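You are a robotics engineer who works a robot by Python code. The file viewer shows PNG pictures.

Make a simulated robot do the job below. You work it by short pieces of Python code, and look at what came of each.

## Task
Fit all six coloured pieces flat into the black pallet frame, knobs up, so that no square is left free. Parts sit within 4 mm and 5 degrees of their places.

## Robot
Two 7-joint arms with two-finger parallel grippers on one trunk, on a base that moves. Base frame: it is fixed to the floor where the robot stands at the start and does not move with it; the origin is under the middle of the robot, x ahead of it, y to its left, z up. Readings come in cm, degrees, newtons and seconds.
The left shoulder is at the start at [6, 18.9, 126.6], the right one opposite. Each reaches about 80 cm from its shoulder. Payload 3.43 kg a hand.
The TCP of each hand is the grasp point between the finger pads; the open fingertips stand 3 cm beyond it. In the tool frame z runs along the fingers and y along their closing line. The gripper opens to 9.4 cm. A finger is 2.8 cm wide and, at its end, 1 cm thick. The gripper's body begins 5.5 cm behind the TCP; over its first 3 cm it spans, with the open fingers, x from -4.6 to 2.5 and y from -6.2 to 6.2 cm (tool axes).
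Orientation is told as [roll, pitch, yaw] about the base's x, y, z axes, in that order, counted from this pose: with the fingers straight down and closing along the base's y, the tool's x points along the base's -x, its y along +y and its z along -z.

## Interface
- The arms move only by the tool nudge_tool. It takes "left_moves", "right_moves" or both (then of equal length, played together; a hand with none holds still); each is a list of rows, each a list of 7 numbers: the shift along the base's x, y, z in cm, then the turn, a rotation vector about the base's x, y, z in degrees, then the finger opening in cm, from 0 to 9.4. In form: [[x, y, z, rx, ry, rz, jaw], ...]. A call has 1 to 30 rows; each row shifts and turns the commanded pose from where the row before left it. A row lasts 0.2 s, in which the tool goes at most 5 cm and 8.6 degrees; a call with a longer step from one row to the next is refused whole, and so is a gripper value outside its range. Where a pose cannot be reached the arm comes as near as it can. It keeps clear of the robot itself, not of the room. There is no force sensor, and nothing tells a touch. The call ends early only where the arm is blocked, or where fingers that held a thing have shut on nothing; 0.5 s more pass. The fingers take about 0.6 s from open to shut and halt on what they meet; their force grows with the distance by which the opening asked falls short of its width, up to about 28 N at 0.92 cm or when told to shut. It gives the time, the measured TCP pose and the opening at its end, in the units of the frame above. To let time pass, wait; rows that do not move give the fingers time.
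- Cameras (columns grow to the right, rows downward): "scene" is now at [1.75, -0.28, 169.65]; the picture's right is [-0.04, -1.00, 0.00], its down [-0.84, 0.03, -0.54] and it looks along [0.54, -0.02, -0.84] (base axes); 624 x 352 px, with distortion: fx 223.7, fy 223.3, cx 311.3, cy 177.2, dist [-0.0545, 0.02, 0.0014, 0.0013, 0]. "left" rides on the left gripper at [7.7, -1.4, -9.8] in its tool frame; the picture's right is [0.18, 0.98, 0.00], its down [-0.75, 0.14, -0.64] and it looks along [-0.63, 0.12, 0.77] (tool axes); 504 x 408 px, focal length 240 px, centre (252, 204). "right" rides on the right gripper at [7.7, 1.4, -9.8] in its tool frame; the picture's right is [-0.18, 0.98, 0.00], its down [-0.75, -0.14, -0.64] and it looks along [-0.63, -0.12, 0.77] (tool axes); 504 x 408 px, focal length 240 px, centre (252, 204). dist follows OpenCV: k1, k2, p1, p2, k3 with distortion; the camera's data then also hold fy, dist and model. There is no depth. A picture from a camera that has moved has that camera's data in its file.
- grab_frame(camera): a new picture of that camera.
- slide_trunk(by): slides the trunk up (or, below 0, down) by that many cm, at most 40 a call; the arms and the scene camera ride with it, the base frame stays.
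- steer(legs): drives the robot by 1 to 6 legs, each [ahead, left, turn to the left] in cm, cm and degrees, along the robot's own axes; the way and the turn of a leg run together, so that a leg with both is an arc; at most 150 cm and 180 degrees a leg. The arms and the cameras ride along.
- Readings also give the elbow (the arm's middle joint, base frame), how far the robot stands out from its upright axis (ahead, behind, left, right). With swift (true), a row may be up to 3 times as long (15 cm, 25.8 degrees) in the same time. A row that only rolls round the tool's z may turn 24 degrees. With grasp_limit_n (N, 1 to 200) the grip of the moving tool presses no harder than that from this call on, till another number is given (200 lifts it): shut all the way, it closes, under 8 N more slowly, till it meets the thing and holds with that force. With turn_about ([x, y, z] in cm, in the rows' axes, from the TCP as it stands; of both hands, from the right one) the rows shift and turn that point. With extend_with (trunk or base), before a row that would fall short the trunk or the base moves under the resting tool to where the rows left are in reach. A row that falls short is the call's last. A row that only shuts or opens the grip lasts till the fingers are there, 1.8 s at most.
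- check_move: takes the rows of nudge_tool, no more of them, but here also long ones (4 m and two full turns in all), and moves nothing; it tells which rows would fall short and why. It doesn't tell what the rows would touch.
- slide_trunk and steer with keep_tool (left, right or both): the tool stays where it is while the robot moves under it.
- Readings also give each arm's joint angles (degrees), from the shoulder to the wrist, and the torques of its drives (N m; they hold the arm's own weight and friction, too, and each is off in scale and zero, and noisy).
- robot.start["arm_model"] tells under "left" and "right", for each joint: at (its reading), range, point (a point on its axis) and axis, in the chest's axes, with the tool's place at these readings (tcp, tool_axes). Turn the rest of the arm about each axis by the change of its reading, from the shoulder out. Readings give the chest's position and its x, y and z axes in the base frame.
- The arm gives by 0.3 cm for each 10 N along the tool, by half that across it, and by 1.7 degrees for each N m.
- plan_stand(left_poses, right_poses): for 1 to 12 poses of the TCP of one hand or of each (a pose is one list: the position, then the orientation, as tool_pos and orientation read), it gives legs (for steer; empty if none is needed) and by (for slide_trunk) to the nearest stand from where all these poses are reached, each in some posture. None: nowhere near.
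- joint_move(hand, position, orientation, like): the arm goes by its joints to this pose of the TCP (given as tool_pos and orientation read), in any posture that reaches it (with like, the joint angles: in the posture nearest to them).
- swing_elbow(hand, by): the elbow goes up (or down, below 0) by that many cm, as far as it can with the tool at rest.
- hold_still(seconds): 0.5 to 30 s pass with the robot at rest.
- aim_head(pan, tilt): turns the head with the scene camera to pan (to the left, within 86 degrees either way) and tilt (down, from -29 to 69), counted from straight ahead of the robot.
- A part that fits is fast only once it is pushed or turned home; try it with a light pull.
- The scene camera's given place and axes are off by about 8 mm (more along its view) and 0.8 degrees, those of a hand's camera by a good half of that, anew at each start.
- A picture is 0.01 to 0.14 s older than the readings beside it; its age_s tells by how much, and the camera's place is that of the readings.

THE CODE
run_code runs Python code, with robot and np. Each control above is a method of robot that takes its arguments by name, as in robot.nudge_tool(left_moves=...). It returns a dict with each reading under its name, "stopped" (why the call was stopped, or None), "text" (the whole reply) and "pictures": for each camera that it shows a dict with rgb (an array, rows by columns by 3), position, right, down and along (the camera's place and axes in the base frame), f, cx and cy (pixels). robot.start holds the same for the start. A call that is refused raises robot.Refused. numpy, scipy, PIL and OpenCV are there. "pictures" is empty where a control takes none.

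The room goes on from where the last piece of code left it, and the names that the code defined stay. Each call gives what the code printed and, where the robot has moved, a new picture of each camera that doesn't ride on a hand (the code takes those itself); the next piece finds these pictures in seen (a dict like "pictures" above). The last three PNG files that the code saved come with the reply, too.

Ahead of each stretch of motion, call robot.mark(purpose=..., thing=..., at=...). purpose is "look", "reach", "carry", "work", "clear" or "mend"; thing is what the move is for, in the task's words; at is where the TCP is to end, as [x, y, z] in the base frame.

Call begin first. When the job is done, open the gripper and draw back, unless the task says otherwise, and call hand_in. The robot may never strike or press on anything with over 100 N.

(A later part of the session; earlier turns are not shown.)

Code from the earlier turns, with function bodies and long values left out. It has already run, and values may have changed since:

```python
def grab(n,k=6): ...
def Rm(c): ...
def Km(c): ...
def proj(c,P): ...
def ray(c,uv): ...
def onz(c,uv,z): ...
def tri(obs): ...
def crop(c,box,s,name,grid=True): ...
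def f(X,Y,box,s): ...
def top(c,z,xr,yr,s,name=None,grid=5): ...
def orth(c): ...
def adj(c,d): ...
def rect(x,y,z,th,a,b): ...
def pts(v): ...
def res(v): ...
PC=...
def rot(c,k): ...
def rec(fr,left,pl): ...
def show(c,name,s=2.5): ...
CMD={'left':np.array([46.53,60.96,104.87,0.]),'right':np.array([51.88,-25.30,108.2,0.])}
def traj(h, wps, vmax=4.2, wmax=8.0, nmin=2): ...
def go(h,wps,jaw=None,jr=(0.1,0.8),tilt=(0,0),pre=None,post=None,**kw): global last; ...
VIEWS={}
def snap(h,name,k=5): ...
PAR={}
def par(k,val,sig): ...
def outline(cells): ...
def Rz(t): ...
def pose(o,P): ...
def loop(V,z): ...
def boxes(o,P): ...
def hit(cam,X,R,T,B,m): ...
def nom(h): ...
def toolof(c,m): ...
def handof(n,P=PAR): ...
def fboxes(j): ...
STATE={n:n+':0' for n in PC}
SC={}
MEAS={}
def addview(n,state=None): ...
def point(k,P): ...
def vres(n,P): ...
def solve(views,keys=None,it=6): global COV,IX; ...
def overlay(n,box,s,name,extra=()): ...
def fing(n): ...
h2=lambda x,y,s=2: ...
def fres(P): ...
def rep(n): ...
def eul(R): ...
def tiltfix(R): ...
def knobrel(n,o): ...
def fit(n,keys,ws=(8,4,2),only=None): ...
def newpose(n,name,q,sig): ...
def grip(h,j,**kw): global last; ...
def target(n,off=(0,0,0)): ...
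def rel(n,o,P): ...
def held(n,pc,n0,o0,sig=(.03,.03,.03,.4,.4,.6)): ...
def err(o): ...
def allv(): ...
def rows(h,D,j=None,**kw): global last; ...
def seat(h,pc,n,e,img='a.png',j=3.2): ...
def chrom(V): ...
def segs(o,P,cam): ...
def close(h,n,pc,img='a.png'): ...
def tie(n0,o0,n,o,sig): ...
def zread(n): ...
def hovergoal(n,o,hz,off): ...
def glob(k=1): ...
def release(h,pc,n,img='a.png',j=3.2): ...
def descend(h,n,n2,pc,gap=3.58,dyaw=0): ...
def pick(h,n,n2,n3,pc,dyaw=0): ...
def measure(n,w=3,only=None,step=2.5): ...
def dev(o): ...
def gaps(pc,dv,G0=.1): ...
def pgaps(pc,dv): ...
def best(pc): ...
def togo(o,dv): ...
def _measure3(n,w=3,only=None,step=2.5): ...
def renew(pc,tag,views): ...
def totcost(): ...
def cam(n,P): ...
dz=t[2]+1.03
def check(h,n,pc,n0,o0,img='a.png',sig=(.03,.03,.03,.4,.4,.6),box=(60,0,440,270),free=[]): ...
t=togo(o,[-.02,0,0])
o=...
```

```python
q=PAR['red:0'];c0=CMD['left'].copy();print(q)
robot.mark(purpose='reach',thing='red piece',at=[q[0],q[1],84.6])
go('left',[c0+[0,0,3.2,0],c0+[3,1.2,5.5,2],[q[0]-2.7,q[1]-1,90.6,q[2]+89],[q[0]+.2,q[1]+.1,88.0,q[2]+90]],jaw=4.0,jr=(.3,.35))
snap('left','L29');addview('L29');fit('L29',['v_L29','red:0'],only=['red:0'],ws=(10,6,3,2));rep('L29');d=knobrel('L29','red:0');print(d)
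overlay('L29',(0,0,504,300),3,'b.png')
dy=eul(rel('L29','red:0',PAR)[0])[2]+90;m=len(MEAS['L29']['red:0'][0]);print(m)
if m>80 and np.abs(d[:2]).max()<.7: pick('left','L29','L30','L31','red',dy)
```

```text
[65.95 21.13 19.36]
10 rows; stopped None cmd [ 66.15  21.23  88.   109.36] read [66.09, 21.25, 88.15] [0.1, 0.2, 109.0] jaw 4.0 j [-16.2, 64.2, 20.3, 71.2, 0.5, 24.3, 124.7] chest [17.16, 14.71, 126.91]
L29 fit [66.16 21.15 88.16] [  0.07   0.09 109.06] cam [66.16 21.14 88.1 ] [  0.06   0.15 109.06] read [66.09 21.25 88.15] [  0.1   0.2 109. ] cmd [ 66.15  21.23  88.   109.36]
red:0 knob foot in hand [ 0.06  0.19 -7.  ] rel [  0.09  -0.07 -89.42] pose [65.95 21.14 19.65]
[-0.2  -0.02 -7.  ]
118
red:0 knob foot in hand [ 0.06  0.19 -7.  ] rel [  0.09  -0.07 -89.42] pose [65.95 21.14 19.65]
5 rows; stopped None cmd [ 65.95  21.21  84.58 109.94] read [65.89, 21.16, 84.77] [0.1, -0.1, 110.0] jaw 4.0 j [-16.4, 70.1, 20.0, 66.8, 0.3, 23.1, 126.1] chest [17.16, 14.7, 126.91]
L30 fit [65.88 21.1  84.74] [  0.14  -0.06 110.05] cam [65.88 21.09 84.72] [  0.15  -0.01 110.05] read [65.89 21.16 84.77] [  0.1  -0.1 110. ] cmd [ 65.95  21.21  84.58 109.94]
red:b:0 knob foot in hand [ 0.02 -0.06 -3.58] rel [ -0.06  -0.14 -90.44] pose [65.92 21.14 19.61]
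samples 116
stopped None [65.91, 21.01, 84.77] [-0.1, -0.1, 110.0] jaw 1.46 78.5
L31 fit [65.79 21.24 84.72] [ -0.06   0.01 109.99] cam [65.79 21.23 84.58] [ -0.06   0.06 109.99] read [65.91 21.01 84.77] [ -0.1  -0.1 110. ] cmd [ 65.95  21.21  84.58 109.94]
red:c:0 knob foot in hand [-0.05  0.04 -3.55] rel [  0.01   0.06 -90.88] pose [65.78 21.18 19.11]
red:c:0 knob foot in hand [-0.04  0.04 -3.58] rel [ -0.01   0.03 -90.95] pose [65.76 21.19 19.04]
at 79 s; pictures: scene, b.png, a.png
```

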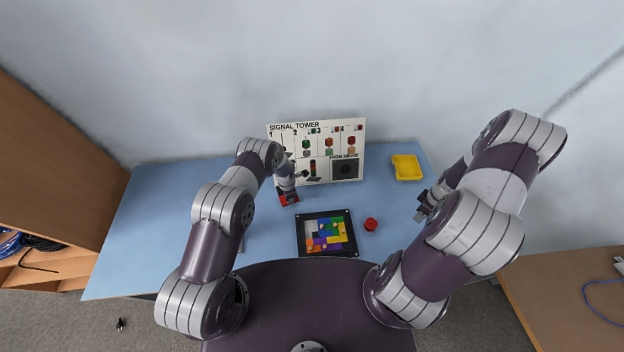

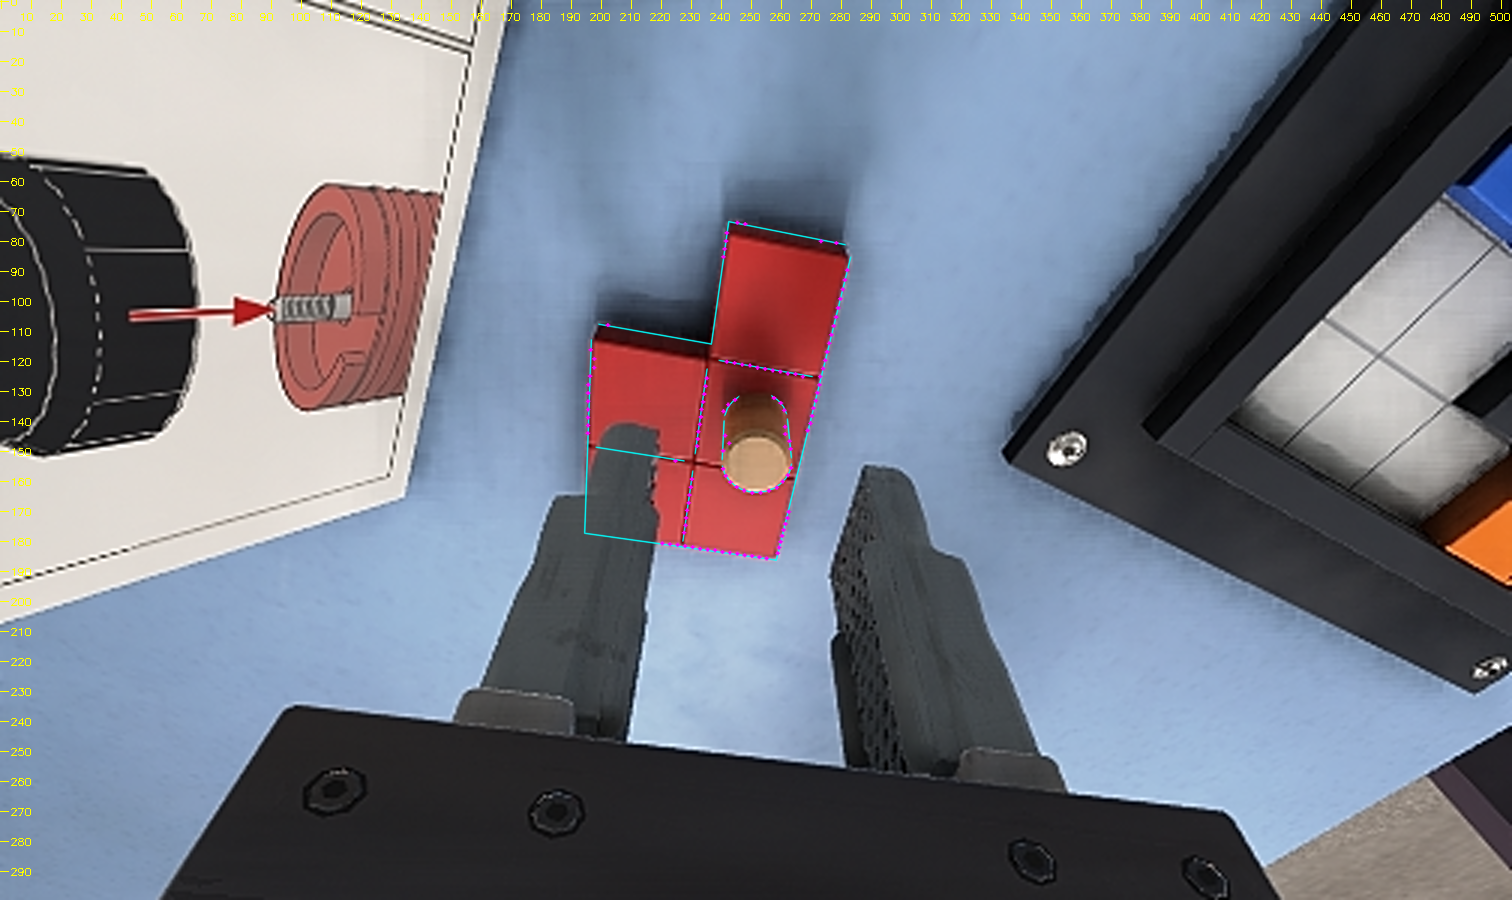

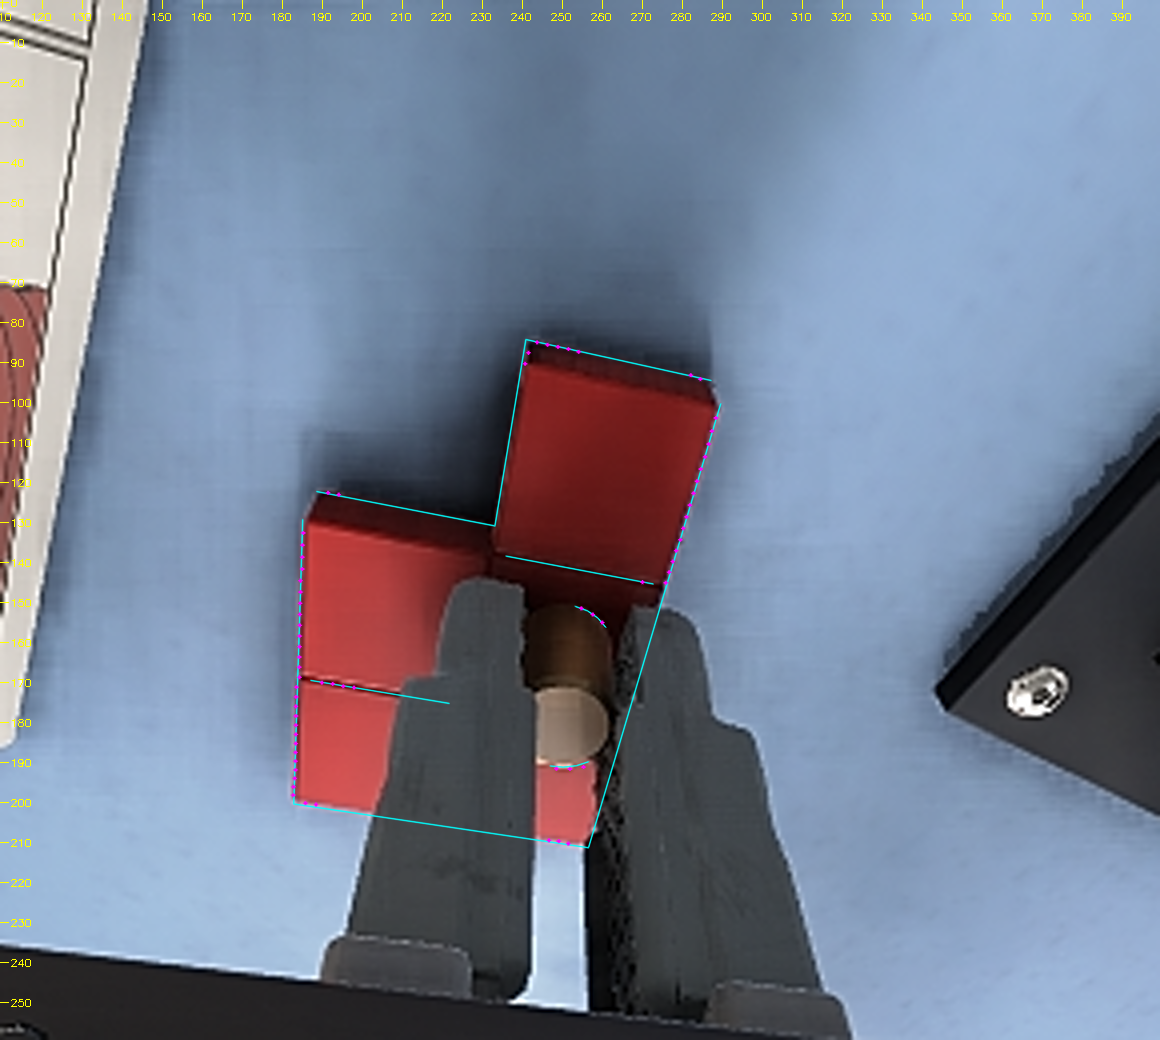

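```python
G=hovergoal('L31','red:c:0',3.8,[.2,.1,-.15]);print(G)
robot.mark(purpose='carry',thing='red piece',at=(G[:3]-[0,0,3.8]).tolist())
c0=CMD['left'].copy()
go('left',[c0+[0,0,2.5,0],c0+[-2,-1,5,-9],G+[1,.7,.8,6],G])
renew('purple','5',['L26','L27','L28']);PAR['purple:5:p'][1]-=.07
o,e=check('left','L32','red','L31','red:c:0')
glob(2);knobrel('L32',o);B=best('red');pgaps('red',dev(o));t=togo(o,B);print(t)
```

```text
[52.15 13.59 89.17  4.51]
16 rows; stopped None cmd [52.15 13.59 89.17  4.51] read [52.03, 13.42, 89.22] [0.2, 0.2, 4.4] jaw 1.46 j [-34.9, 49.2, 32.4, 90.7, 0.3, 7.9, 39.1] chest [17.12, 14.66, 126.91]
L32 fit [51.96 13.49 89.29] [0.06 0.33 4.41] cam [51.85 13.45 89.22] [0.07 0.22 4.4 ] read [52.03 13.42 89.22] [0.2 0.2 4.4] cmd [52.15 13.59 89.17  4.51]
red:L32 knob foot in hand [-0.04  0.05 -3.58] rel [ -0.1    0.02 -91.35] pose [ 51.89  13.53 -86.94  84.54   0.05   0.44]
red:L32 to go [0.008, -0.011, -3.769, 0.502] tilt [0.05 0.44]
dim [2.805, 0.037, 1.176, 0.804, 2.067, 80.003]
pal [49.538, 6.359, 3.554, 80.798, 0.995, 0.033]
blk [0.056]
m_right [0.051, 0.231, -0.019, -0.045, -0.14, -0.225, -0.321, -0.091, -0.396, -0.558]
m_left [-0.042, 0.018, -0.319, 0.089, -0.54, -0.172, 0.031, -0.1, -0.61, -1.055]
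yellow:3:p to go [0.088, -0.001, 0.0, 0.226] tilt [-0. -0.]
green:p to go [0.129, -0.01, 0.0, 0.257] tilt [-0. -0.]
orange:p to go [0.004, -0.016, 0.0, -0.068] tilt [-0. -0.]
blue:3:p to go [0.035, 0.029, 0.0, 0.674] tilt [-0. -0.]
purple:5:p to go [0.003, -0.006, 0.0, -0.119] tilt [-0. -0.]
red:L32 knob foot in hand [-0.04  0.05 -3.55] rel [ -0.06   0.07 -91.39] pose [ 51.89  13.54 -86.94  84.56   0.13   0.38]
dev [0.002, -0.01, -0.117] {'blue-y': 0.104, 'orange-x': 0.101, 'wall+x': 0.095, 'wall+y': 0.101, 'wall-x': 0.093, 'wall-y': 0.093}
dev [-0.016, 0.009, -0.492] {'blue-y': 0.132, 'orange-x': 0.074, 'wall+x': 0.104, 'wall+y': 0.055, 'wall-x': 0.048, 'wall-y': 0.121}
[ 0.02 -0.02 -3.76  0.37]
at 82 s; pictures: scene, a.png
```

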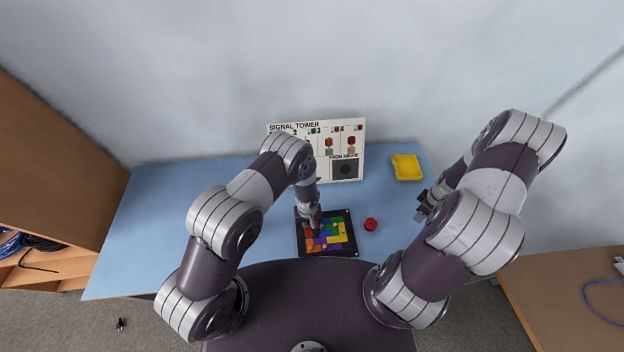

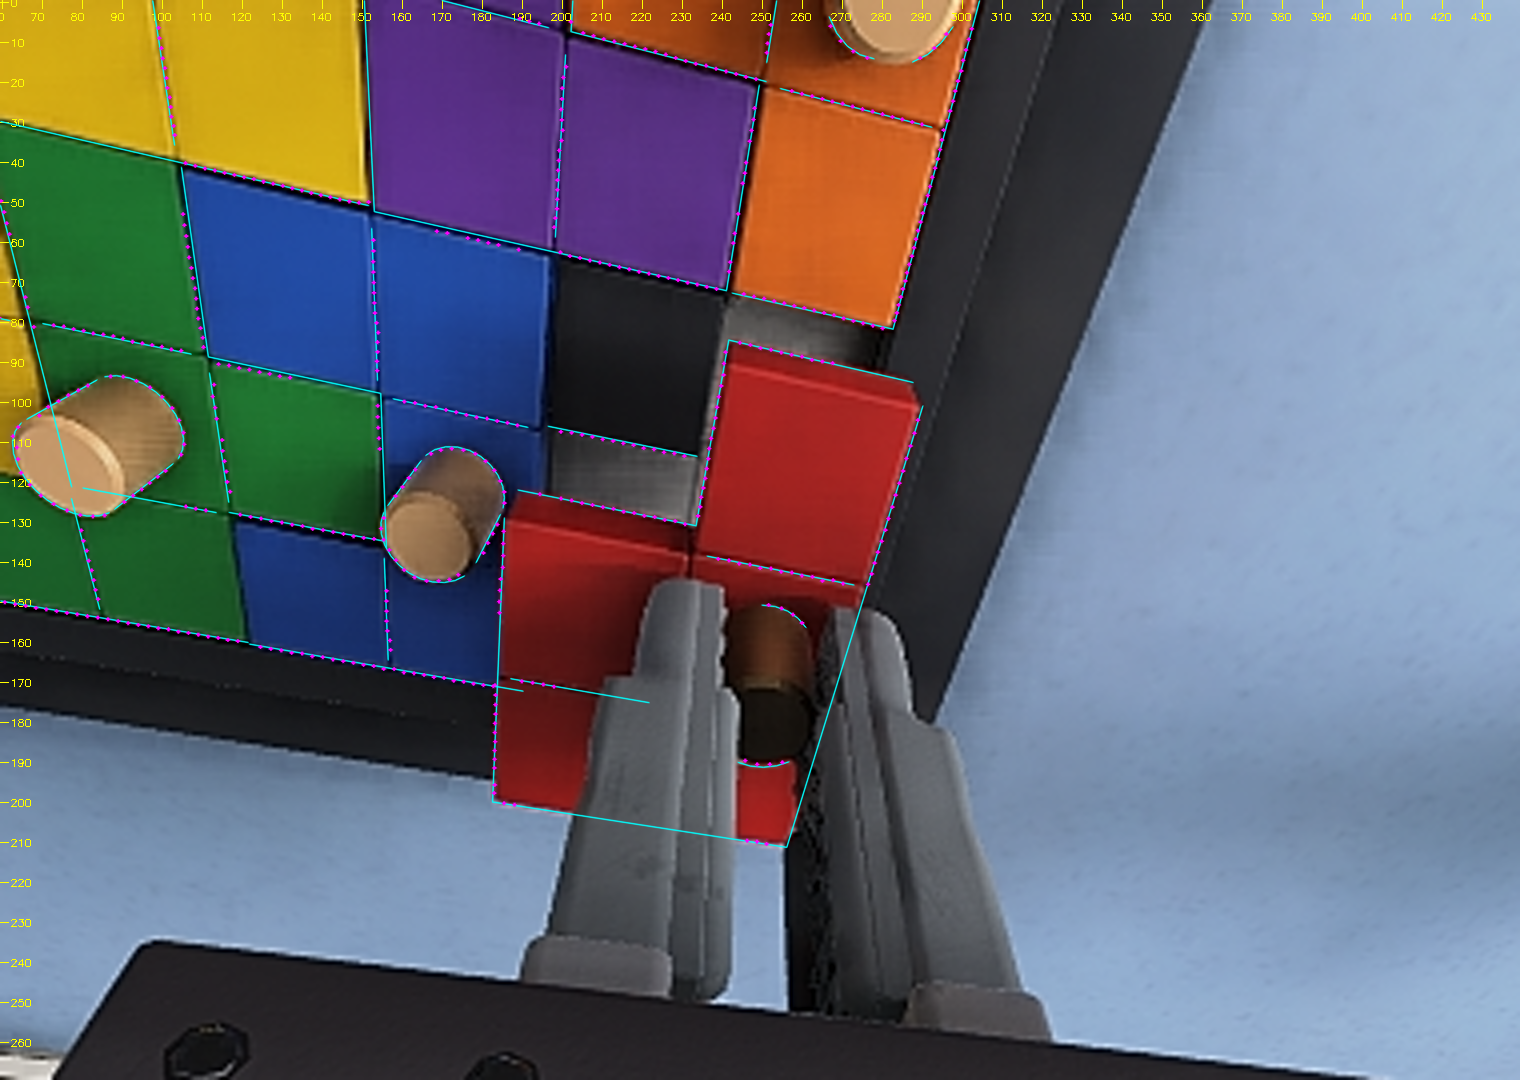

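```python
go('left',[CMD['left']+[0,0,t[2]+1.42,.3]],vmax=1.0)
o,e=check('left','L33','red','L32','red:L32');pgaps('red',dev(o));t=togo(o,B);print(t)
```

```text
5 rows; stopped None cmd [52.15 13.59 86.83  4.81] read [51.97, 13.36, 86.98] [0.2, 0.2, 4.4] jaw 1.46 j [-35.0, 53.5, 32.7, 87.3, 0.3, 6.7, 39.1] chest [17.11, 14.67, 126.91]
L33 fit [51.93 13.42 86.93] [0.22 0.43 4.37] cam [51.84 13.43 87.  ] [0.23 0.28 4.51] read [51.97 13.36 86.98] [0.2 0.2 4.4] cmd [52.15 13.59 86.83  4.81]
red:L33 knob foot in hand [-0.04  0.05 -3.55] rel [  0.04   0.03 -91.45] pose [ 51.85  13.49 -87.09  82.21   0.21   0.41]
red:L33 to go [0.052, 0.045, -1.408, 0.645] tilt [0.21 0.41]
dev [-0.055, -0.042, -0.645] {'blue-y': 0.084, 'orange-x': 0.031, 'wall+x': 0.139, 'wall+y': 0.095, 'wall-x': -0.002, 'wall-y': 0.074}
[ 0.05  0.04 -1.41  0.53]
at 83 s; pictures: scene, a.png
```

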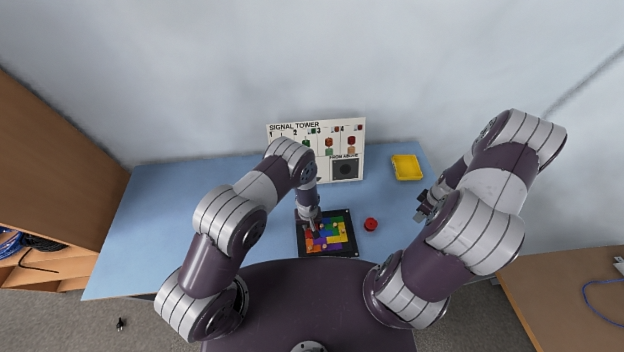

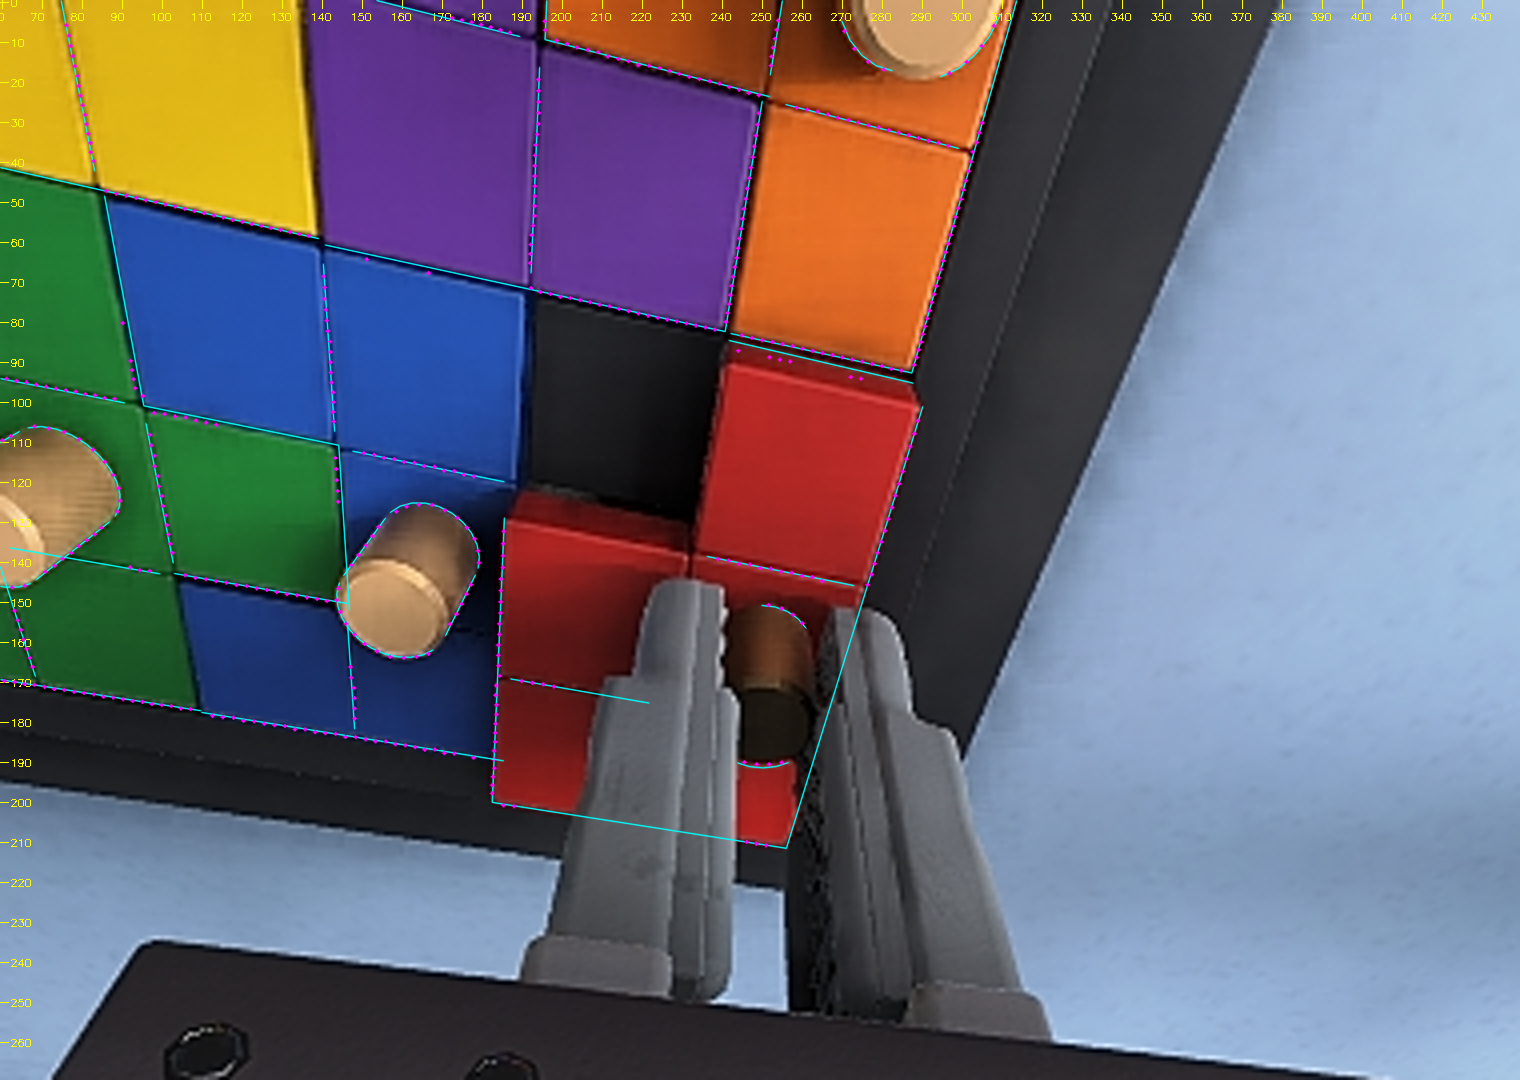

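```python
rows('left',[[t[0],t[1],-.08,.35]])
o,e=check('left','L34','red','L32','red:L32',img=None);pgaps('red',dev(o));t=togo(o,B);print(t)
if min(x for _,x in gaps('red',dev(o)))>.04:
    rows('left',[[0,0,-.15,0],[0,0,-.25,0],[0,0,-.28,0]])
    o,e=check('left','L35','red','L32','red:L32',sig=(.05,.03,.05,.5,1,1));pgaps('red',dev(o));t=togo(o,B);print(t)
```

```text
stopped None cmd [52.2  13.62 86.75  5.16] read [52.1, 13.45, 86.84] [0.2, 0.4, 4.9] jaw 1.46 tq [0.05, -12.9, -6.93, -1.55, 0.0, -0.12, -0.06]
L34 fit [52.03 13.43 86.83] [0.22 0.5  4.89] cam [51.98 13.52 86.86] [0.19 0.33 4.96] read [52.1  13.45 86.84] [0.2 0.4 4.9] cmd [52.2  13.62 86.75  5.16]
red:L34 knob foot in hand [-0.04  0.05 -3.55] rel [  0.04   0.02 -91.4 ] pose [ 51.95  13.5  -86.52  82.1    0.2    0.48]
red:L34 to go [-0.044, 0.033, -1.302, 0.072] tilt [0.2  0.48]
dev [0.042, -0.036, -0.072] {'blue-y': 0.076, 'orange-x': 0.141, 'wall+x': 0.057, 'wall+y': 0.131, 'wall-x': 0.136, 'wall-y': 0.066}
[-0.04  0.02 -1.3  -0.04]
stopped None cmd [52.2  13.62 86.07  5.16] read [52.04, 13.5, 86.18] [0.3, 0.4, 4.9] jaw 1.46 tq [-0.21, -12.62, -6.62, -1.5, 0.14, -0.14, -0.11]
L35 fit [51.99 13.49 86.15] [0.28 0.51 4.86] cam [51.98 13.49 86.22] [0.25 0.38 4.88] read [52.04 13.5  86.18] [0.3 0.4 4.9] cmd [52.2  13.62 86.07  5.16]
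red:L35 knob foot in hand [-0.04  0.06 -3.56] rel [  0.12  -0.08 -91.43] pose [ 51.91  13.56 -86.58  81.42   0.16   0.41]
red:L35 to go [-0.007, -0.03, -0.619, 0.13] tilt [0.16 0.41]
dev [0.009, 0.029, -0.13] {'blue-y': 0.143, 'orange-x': 0.108, 'wall+x': 0.088, 'wall+y': 0.061, 'wall-x': 0.1, 'wall-y': 0.132}
[-0.   -0.04 -0.62  0.01]
at 85 s; pictures: scene, a.png
```

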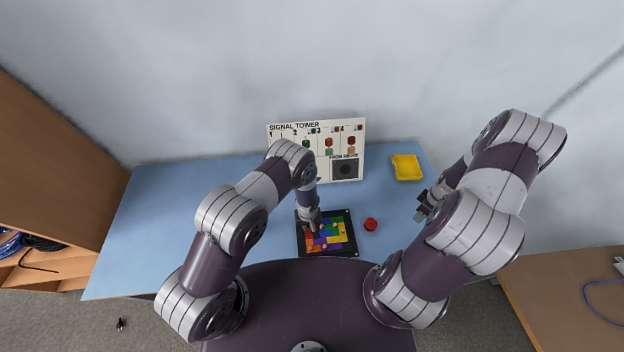

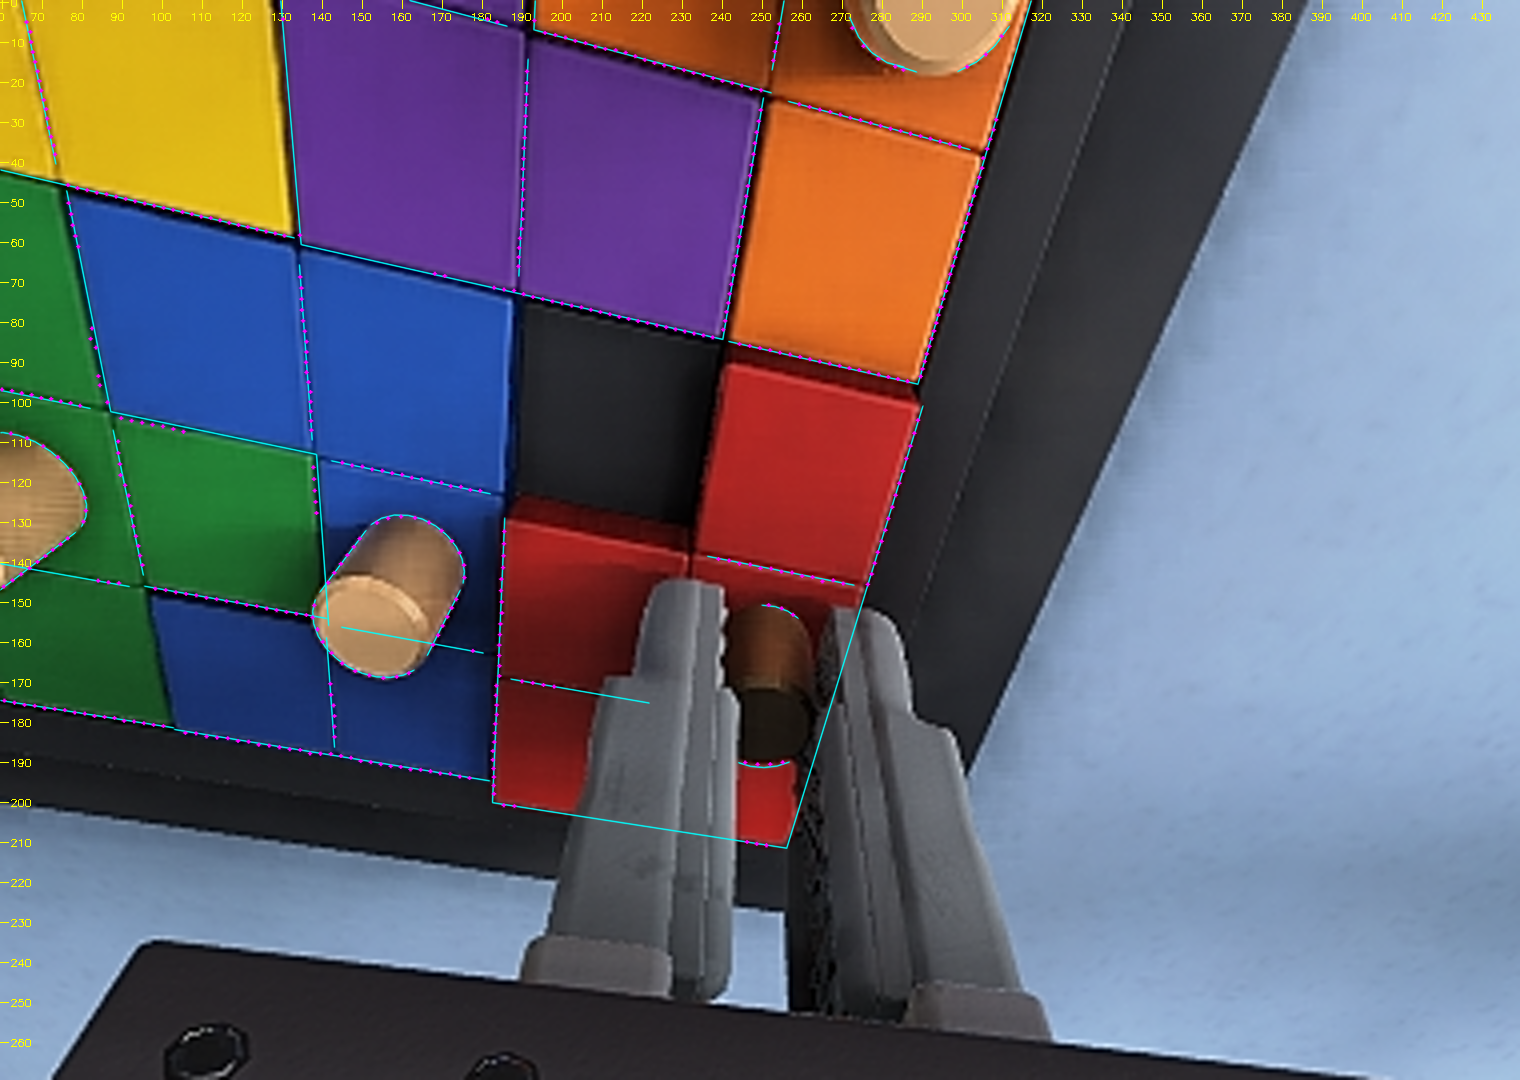

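```python
rows('left',[[0,-.02,-.37,0],[0,0,-.27,0]])
o,e=check('left','L36','red','L32','red:L32',sig=(.05,.03,.05,.5,1,1));pgaps('red',dev(o))
if e[2]>-.1:
    release('left','red','L37',img=None);show(VIEWS['L37'],'a.png')
    c0=CMD['left'].copy()
    robot.mark(purpose='clear',thing='red piece',at=[48,22,104])
    go('left',[c0+[0,0,3.5,0],[48,22,104,-10]],jaw=9.4,jr=(.45,.95))
    c=snap('left','L38');crop(c,(0,0,300,220),5,'b.png',grid=False)
    S4=snap('scene','S4');crop(S4,(180,100,440,280),6,'c.png',grid=False)
```

```text
stopped None cmd [52.2  13.6  85.43  5.16] read [52.05, 13.49, 85.64] [0.2, 0.4, 4.9] jaw 1.46 tq [-0.09, -11.77, -6.74, -1.46, 0.18, -0.38, -0.1]
L36 fit [52.03 13.41 85.54] [0.18 0.48 4.83] cam [52.07 13.43 85.55] [0.16 0.34 4.86] read [52.05 13.49 85.64] [0.2 0.4 4.9] cmd [52.2  13.6  85.43  5.16]
red:L36 knob foot in hand [-0.04  0.06 -3.55] rel [  0.14  -0.11 -91.34] pose [ 51.95  13.48 -86.51  80.82   0.04   0.35]
red:L36 to go [-0.044, 0.054, -0.024, 0.068] tilt [0.04 0.35]
dev [0.04, -0.056, -0.068] {'blue-y': 0.056, 'orange-x': 0.14, 'wall+x': 0.058, 'wall+y': 0.151, 'wall-x': 0.135, 'wall-y': 0.045}
stopped None [52.05, 13.44, 85.44] [0.2, 0.4, 4.9] jaw 3.19 86.3
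L37 fit [52.03 13.42 85.45] [0.2  0.46 4.81] cam [52.04 13.4  85.48] [0.24 0.3  4.85] read [52.05 13.44 85.44] [0.2 0.4 4.9] cmd [52.2  13.6  85.43  5.16]
red:p knob foot in hand [-0.03  0.05 -3.48] rel [  0.46  -0.19 -91.33] pose [ 51.96  13.48 -86.51]
red:p to go [-0.061, 0.048, 0.0, 0.066] tilt [-0. -0.]
8 rows; stopped None cmd [ 48.  22. 104. -10.] read [47.76, 21.92, 104.06] [0.0, 0.1, -10.2] jaw 9.4 j [-25.4, 15.3, 32.7, 119.8, 0.5, 12.2, 14.6] chest [17.08, 14.63, 126.95]
at 88 s; pictures: scene, a.png, b.png, c.png
```

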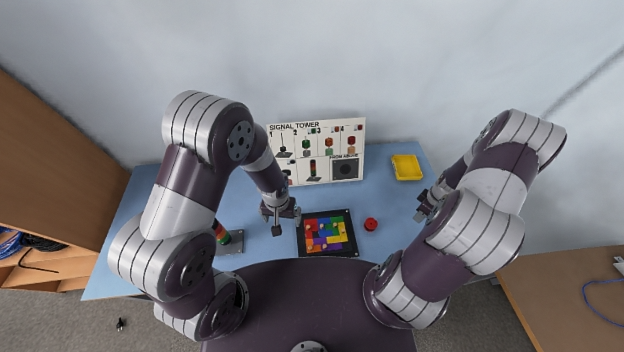

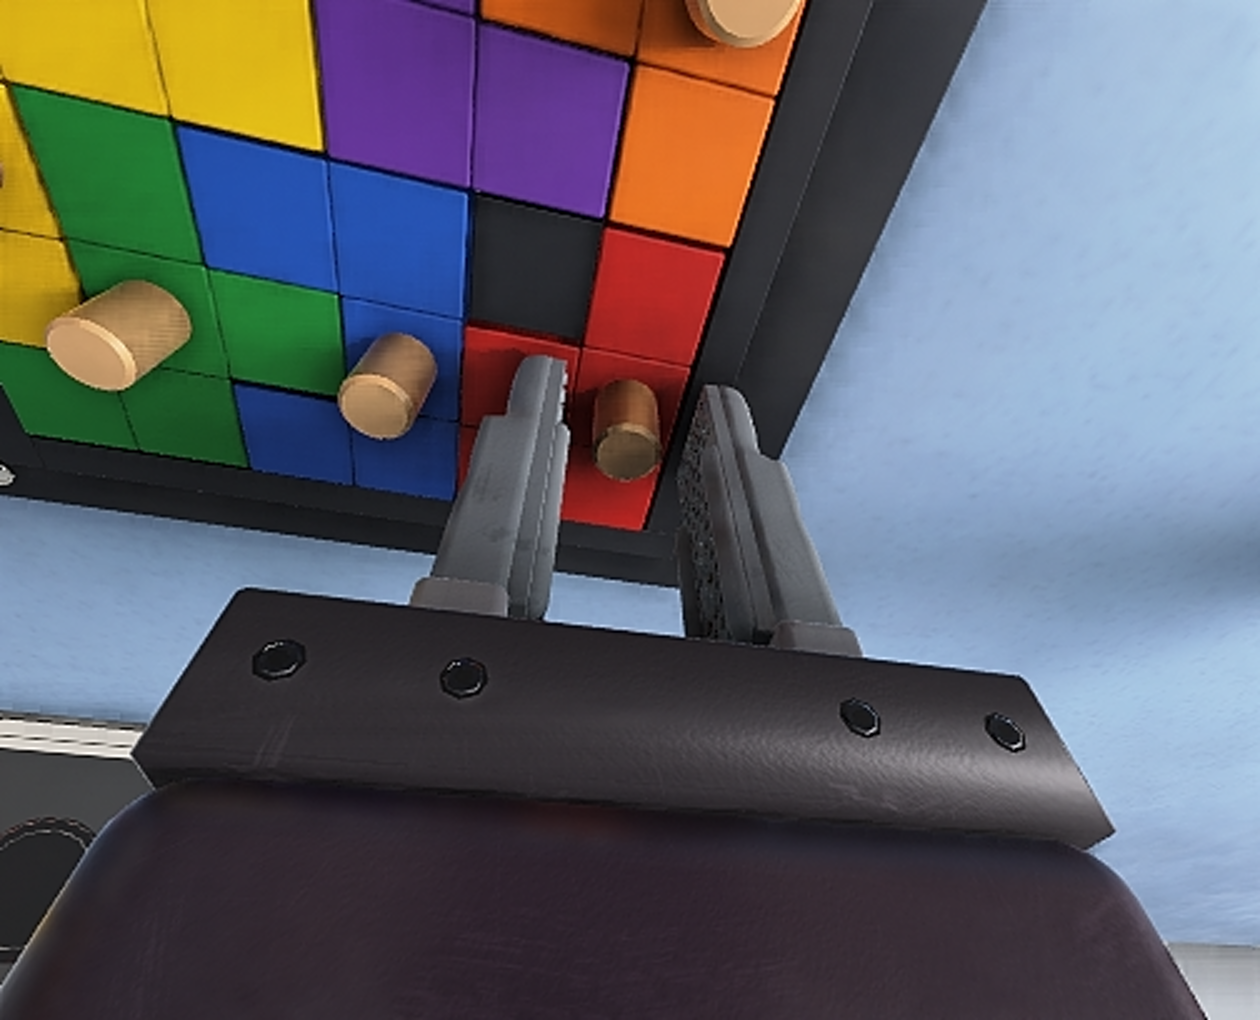

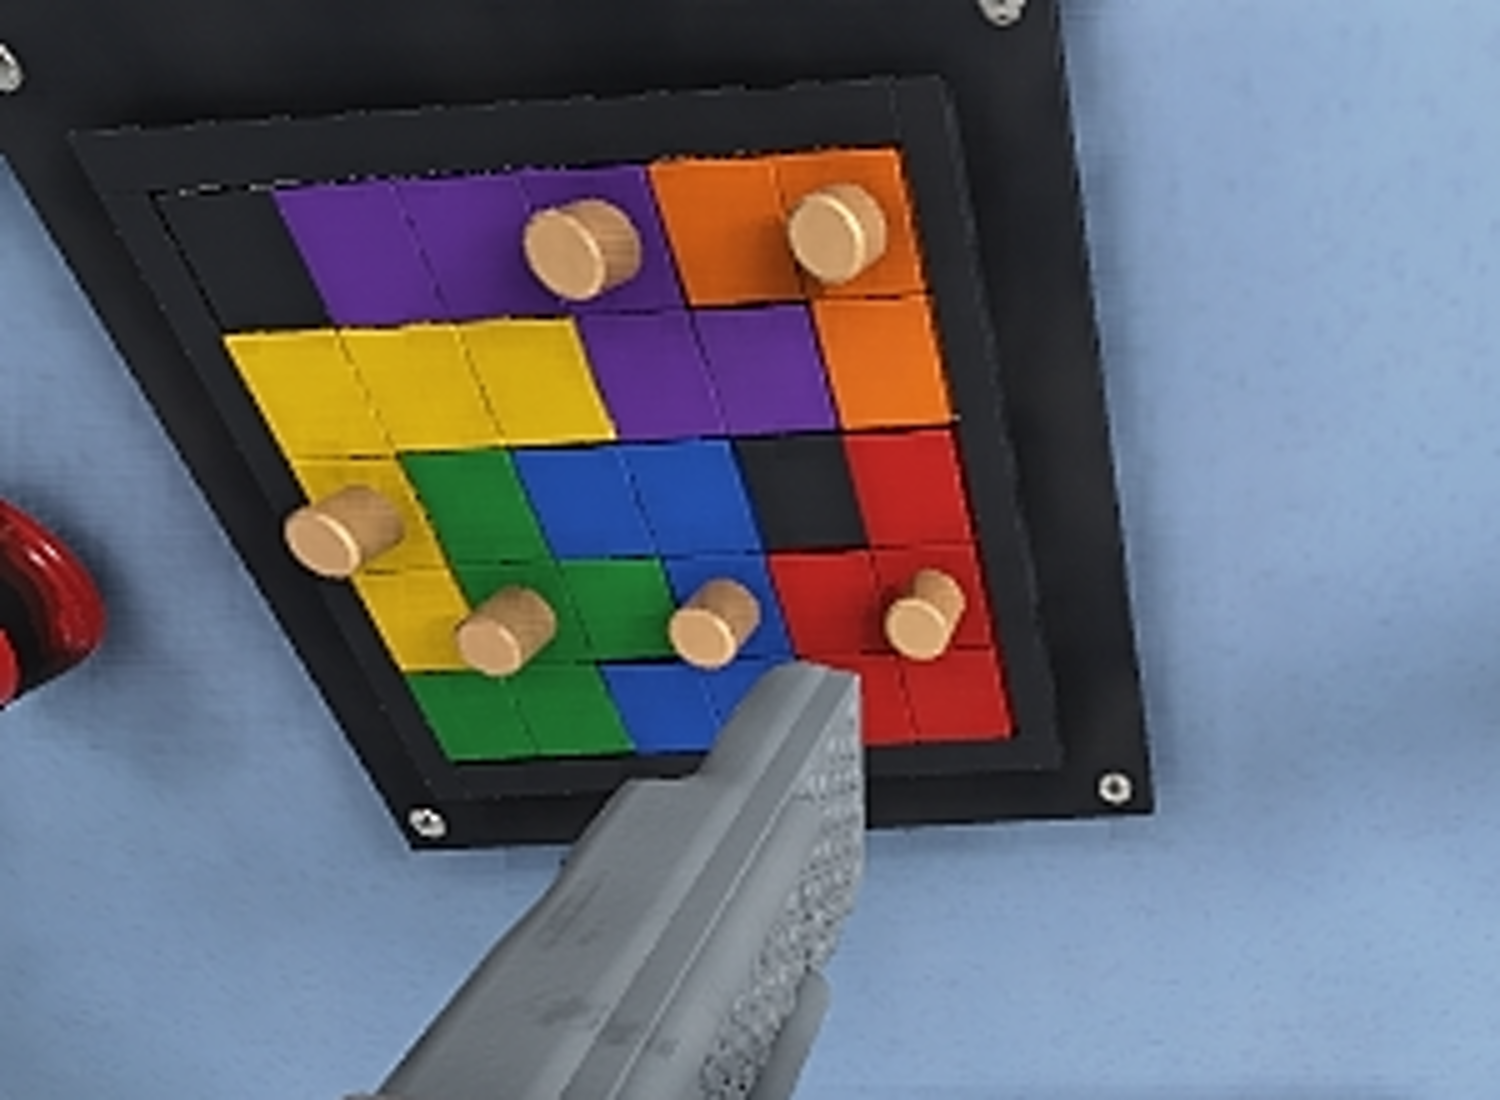

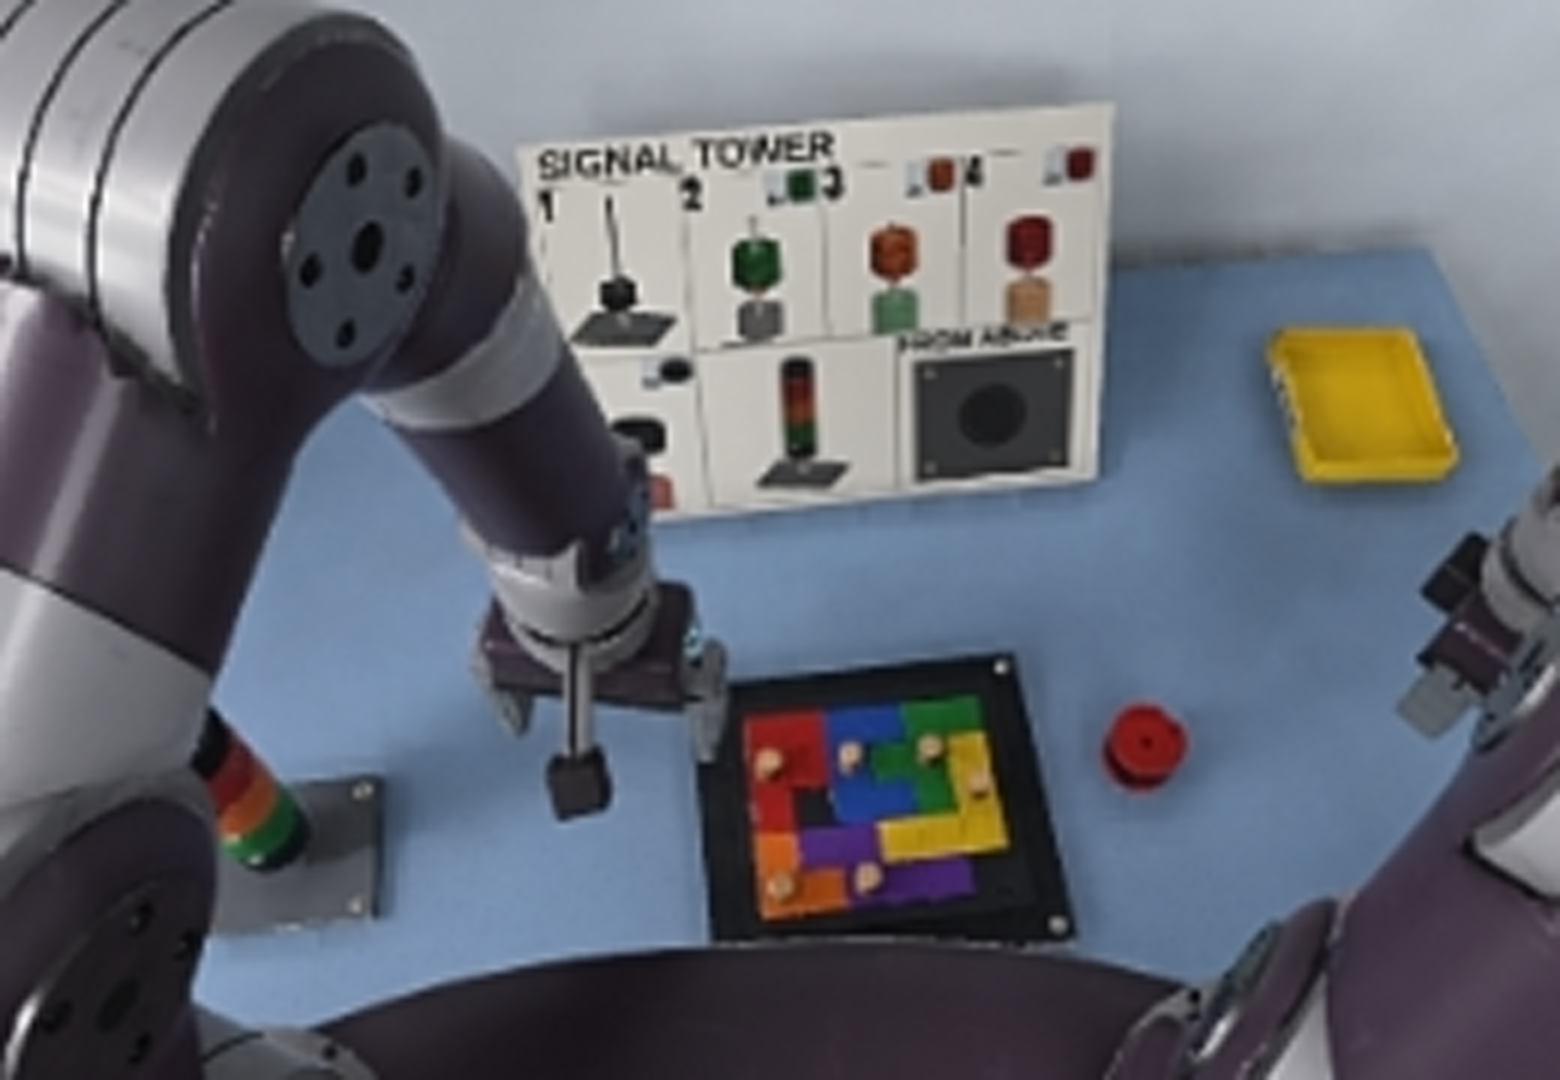

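```python
addview('L38');fit('L38',['v_L38'],ws=(5,3,2));fs=[]
for pc in PC:
    q=PAR[STATE[pc]];newpose('L38',pc+':end',[*q,PAR['pal'][3],0,0],[1,1,5,.3,3,3]);fs.append(pc+':end')
    newpose('L37',pc+':end',[*q,PAR['pal'][3],0,0],[1,1,5,.3,3,3])
for _ in range(2):
    measure('L38',2);measure('L37',2);solve(['L37','L38'],fs)
for x in fs: err(x)
```

```text
yellow:end to go [0.088, -0.011, -0.001, 0.173] tilt [-0.14  0.14]
green:end to go [0.184, -0.067, -0.075, 0.228] tilt [0.14 0.09]
orange:end to go [-0.006, -0.013, 0.026, -0.057] tilt [-0.21 -0.44]
red:end to go [-0.057, 0.041, -0.008, 0.021] tilt [0.34 0.01]
blue:end to go [0.048, 0.004, -0.03, 0.513] tilt [ 0.19 -0.08]
purple:end to go [0.014, -0.009, 0.001, 0.136] tilt [-0.16 -0.1 ]
at 88 s; pictures: none, as the robot has not moved
```

Request:
hand_in()

```text
Handed in.
```

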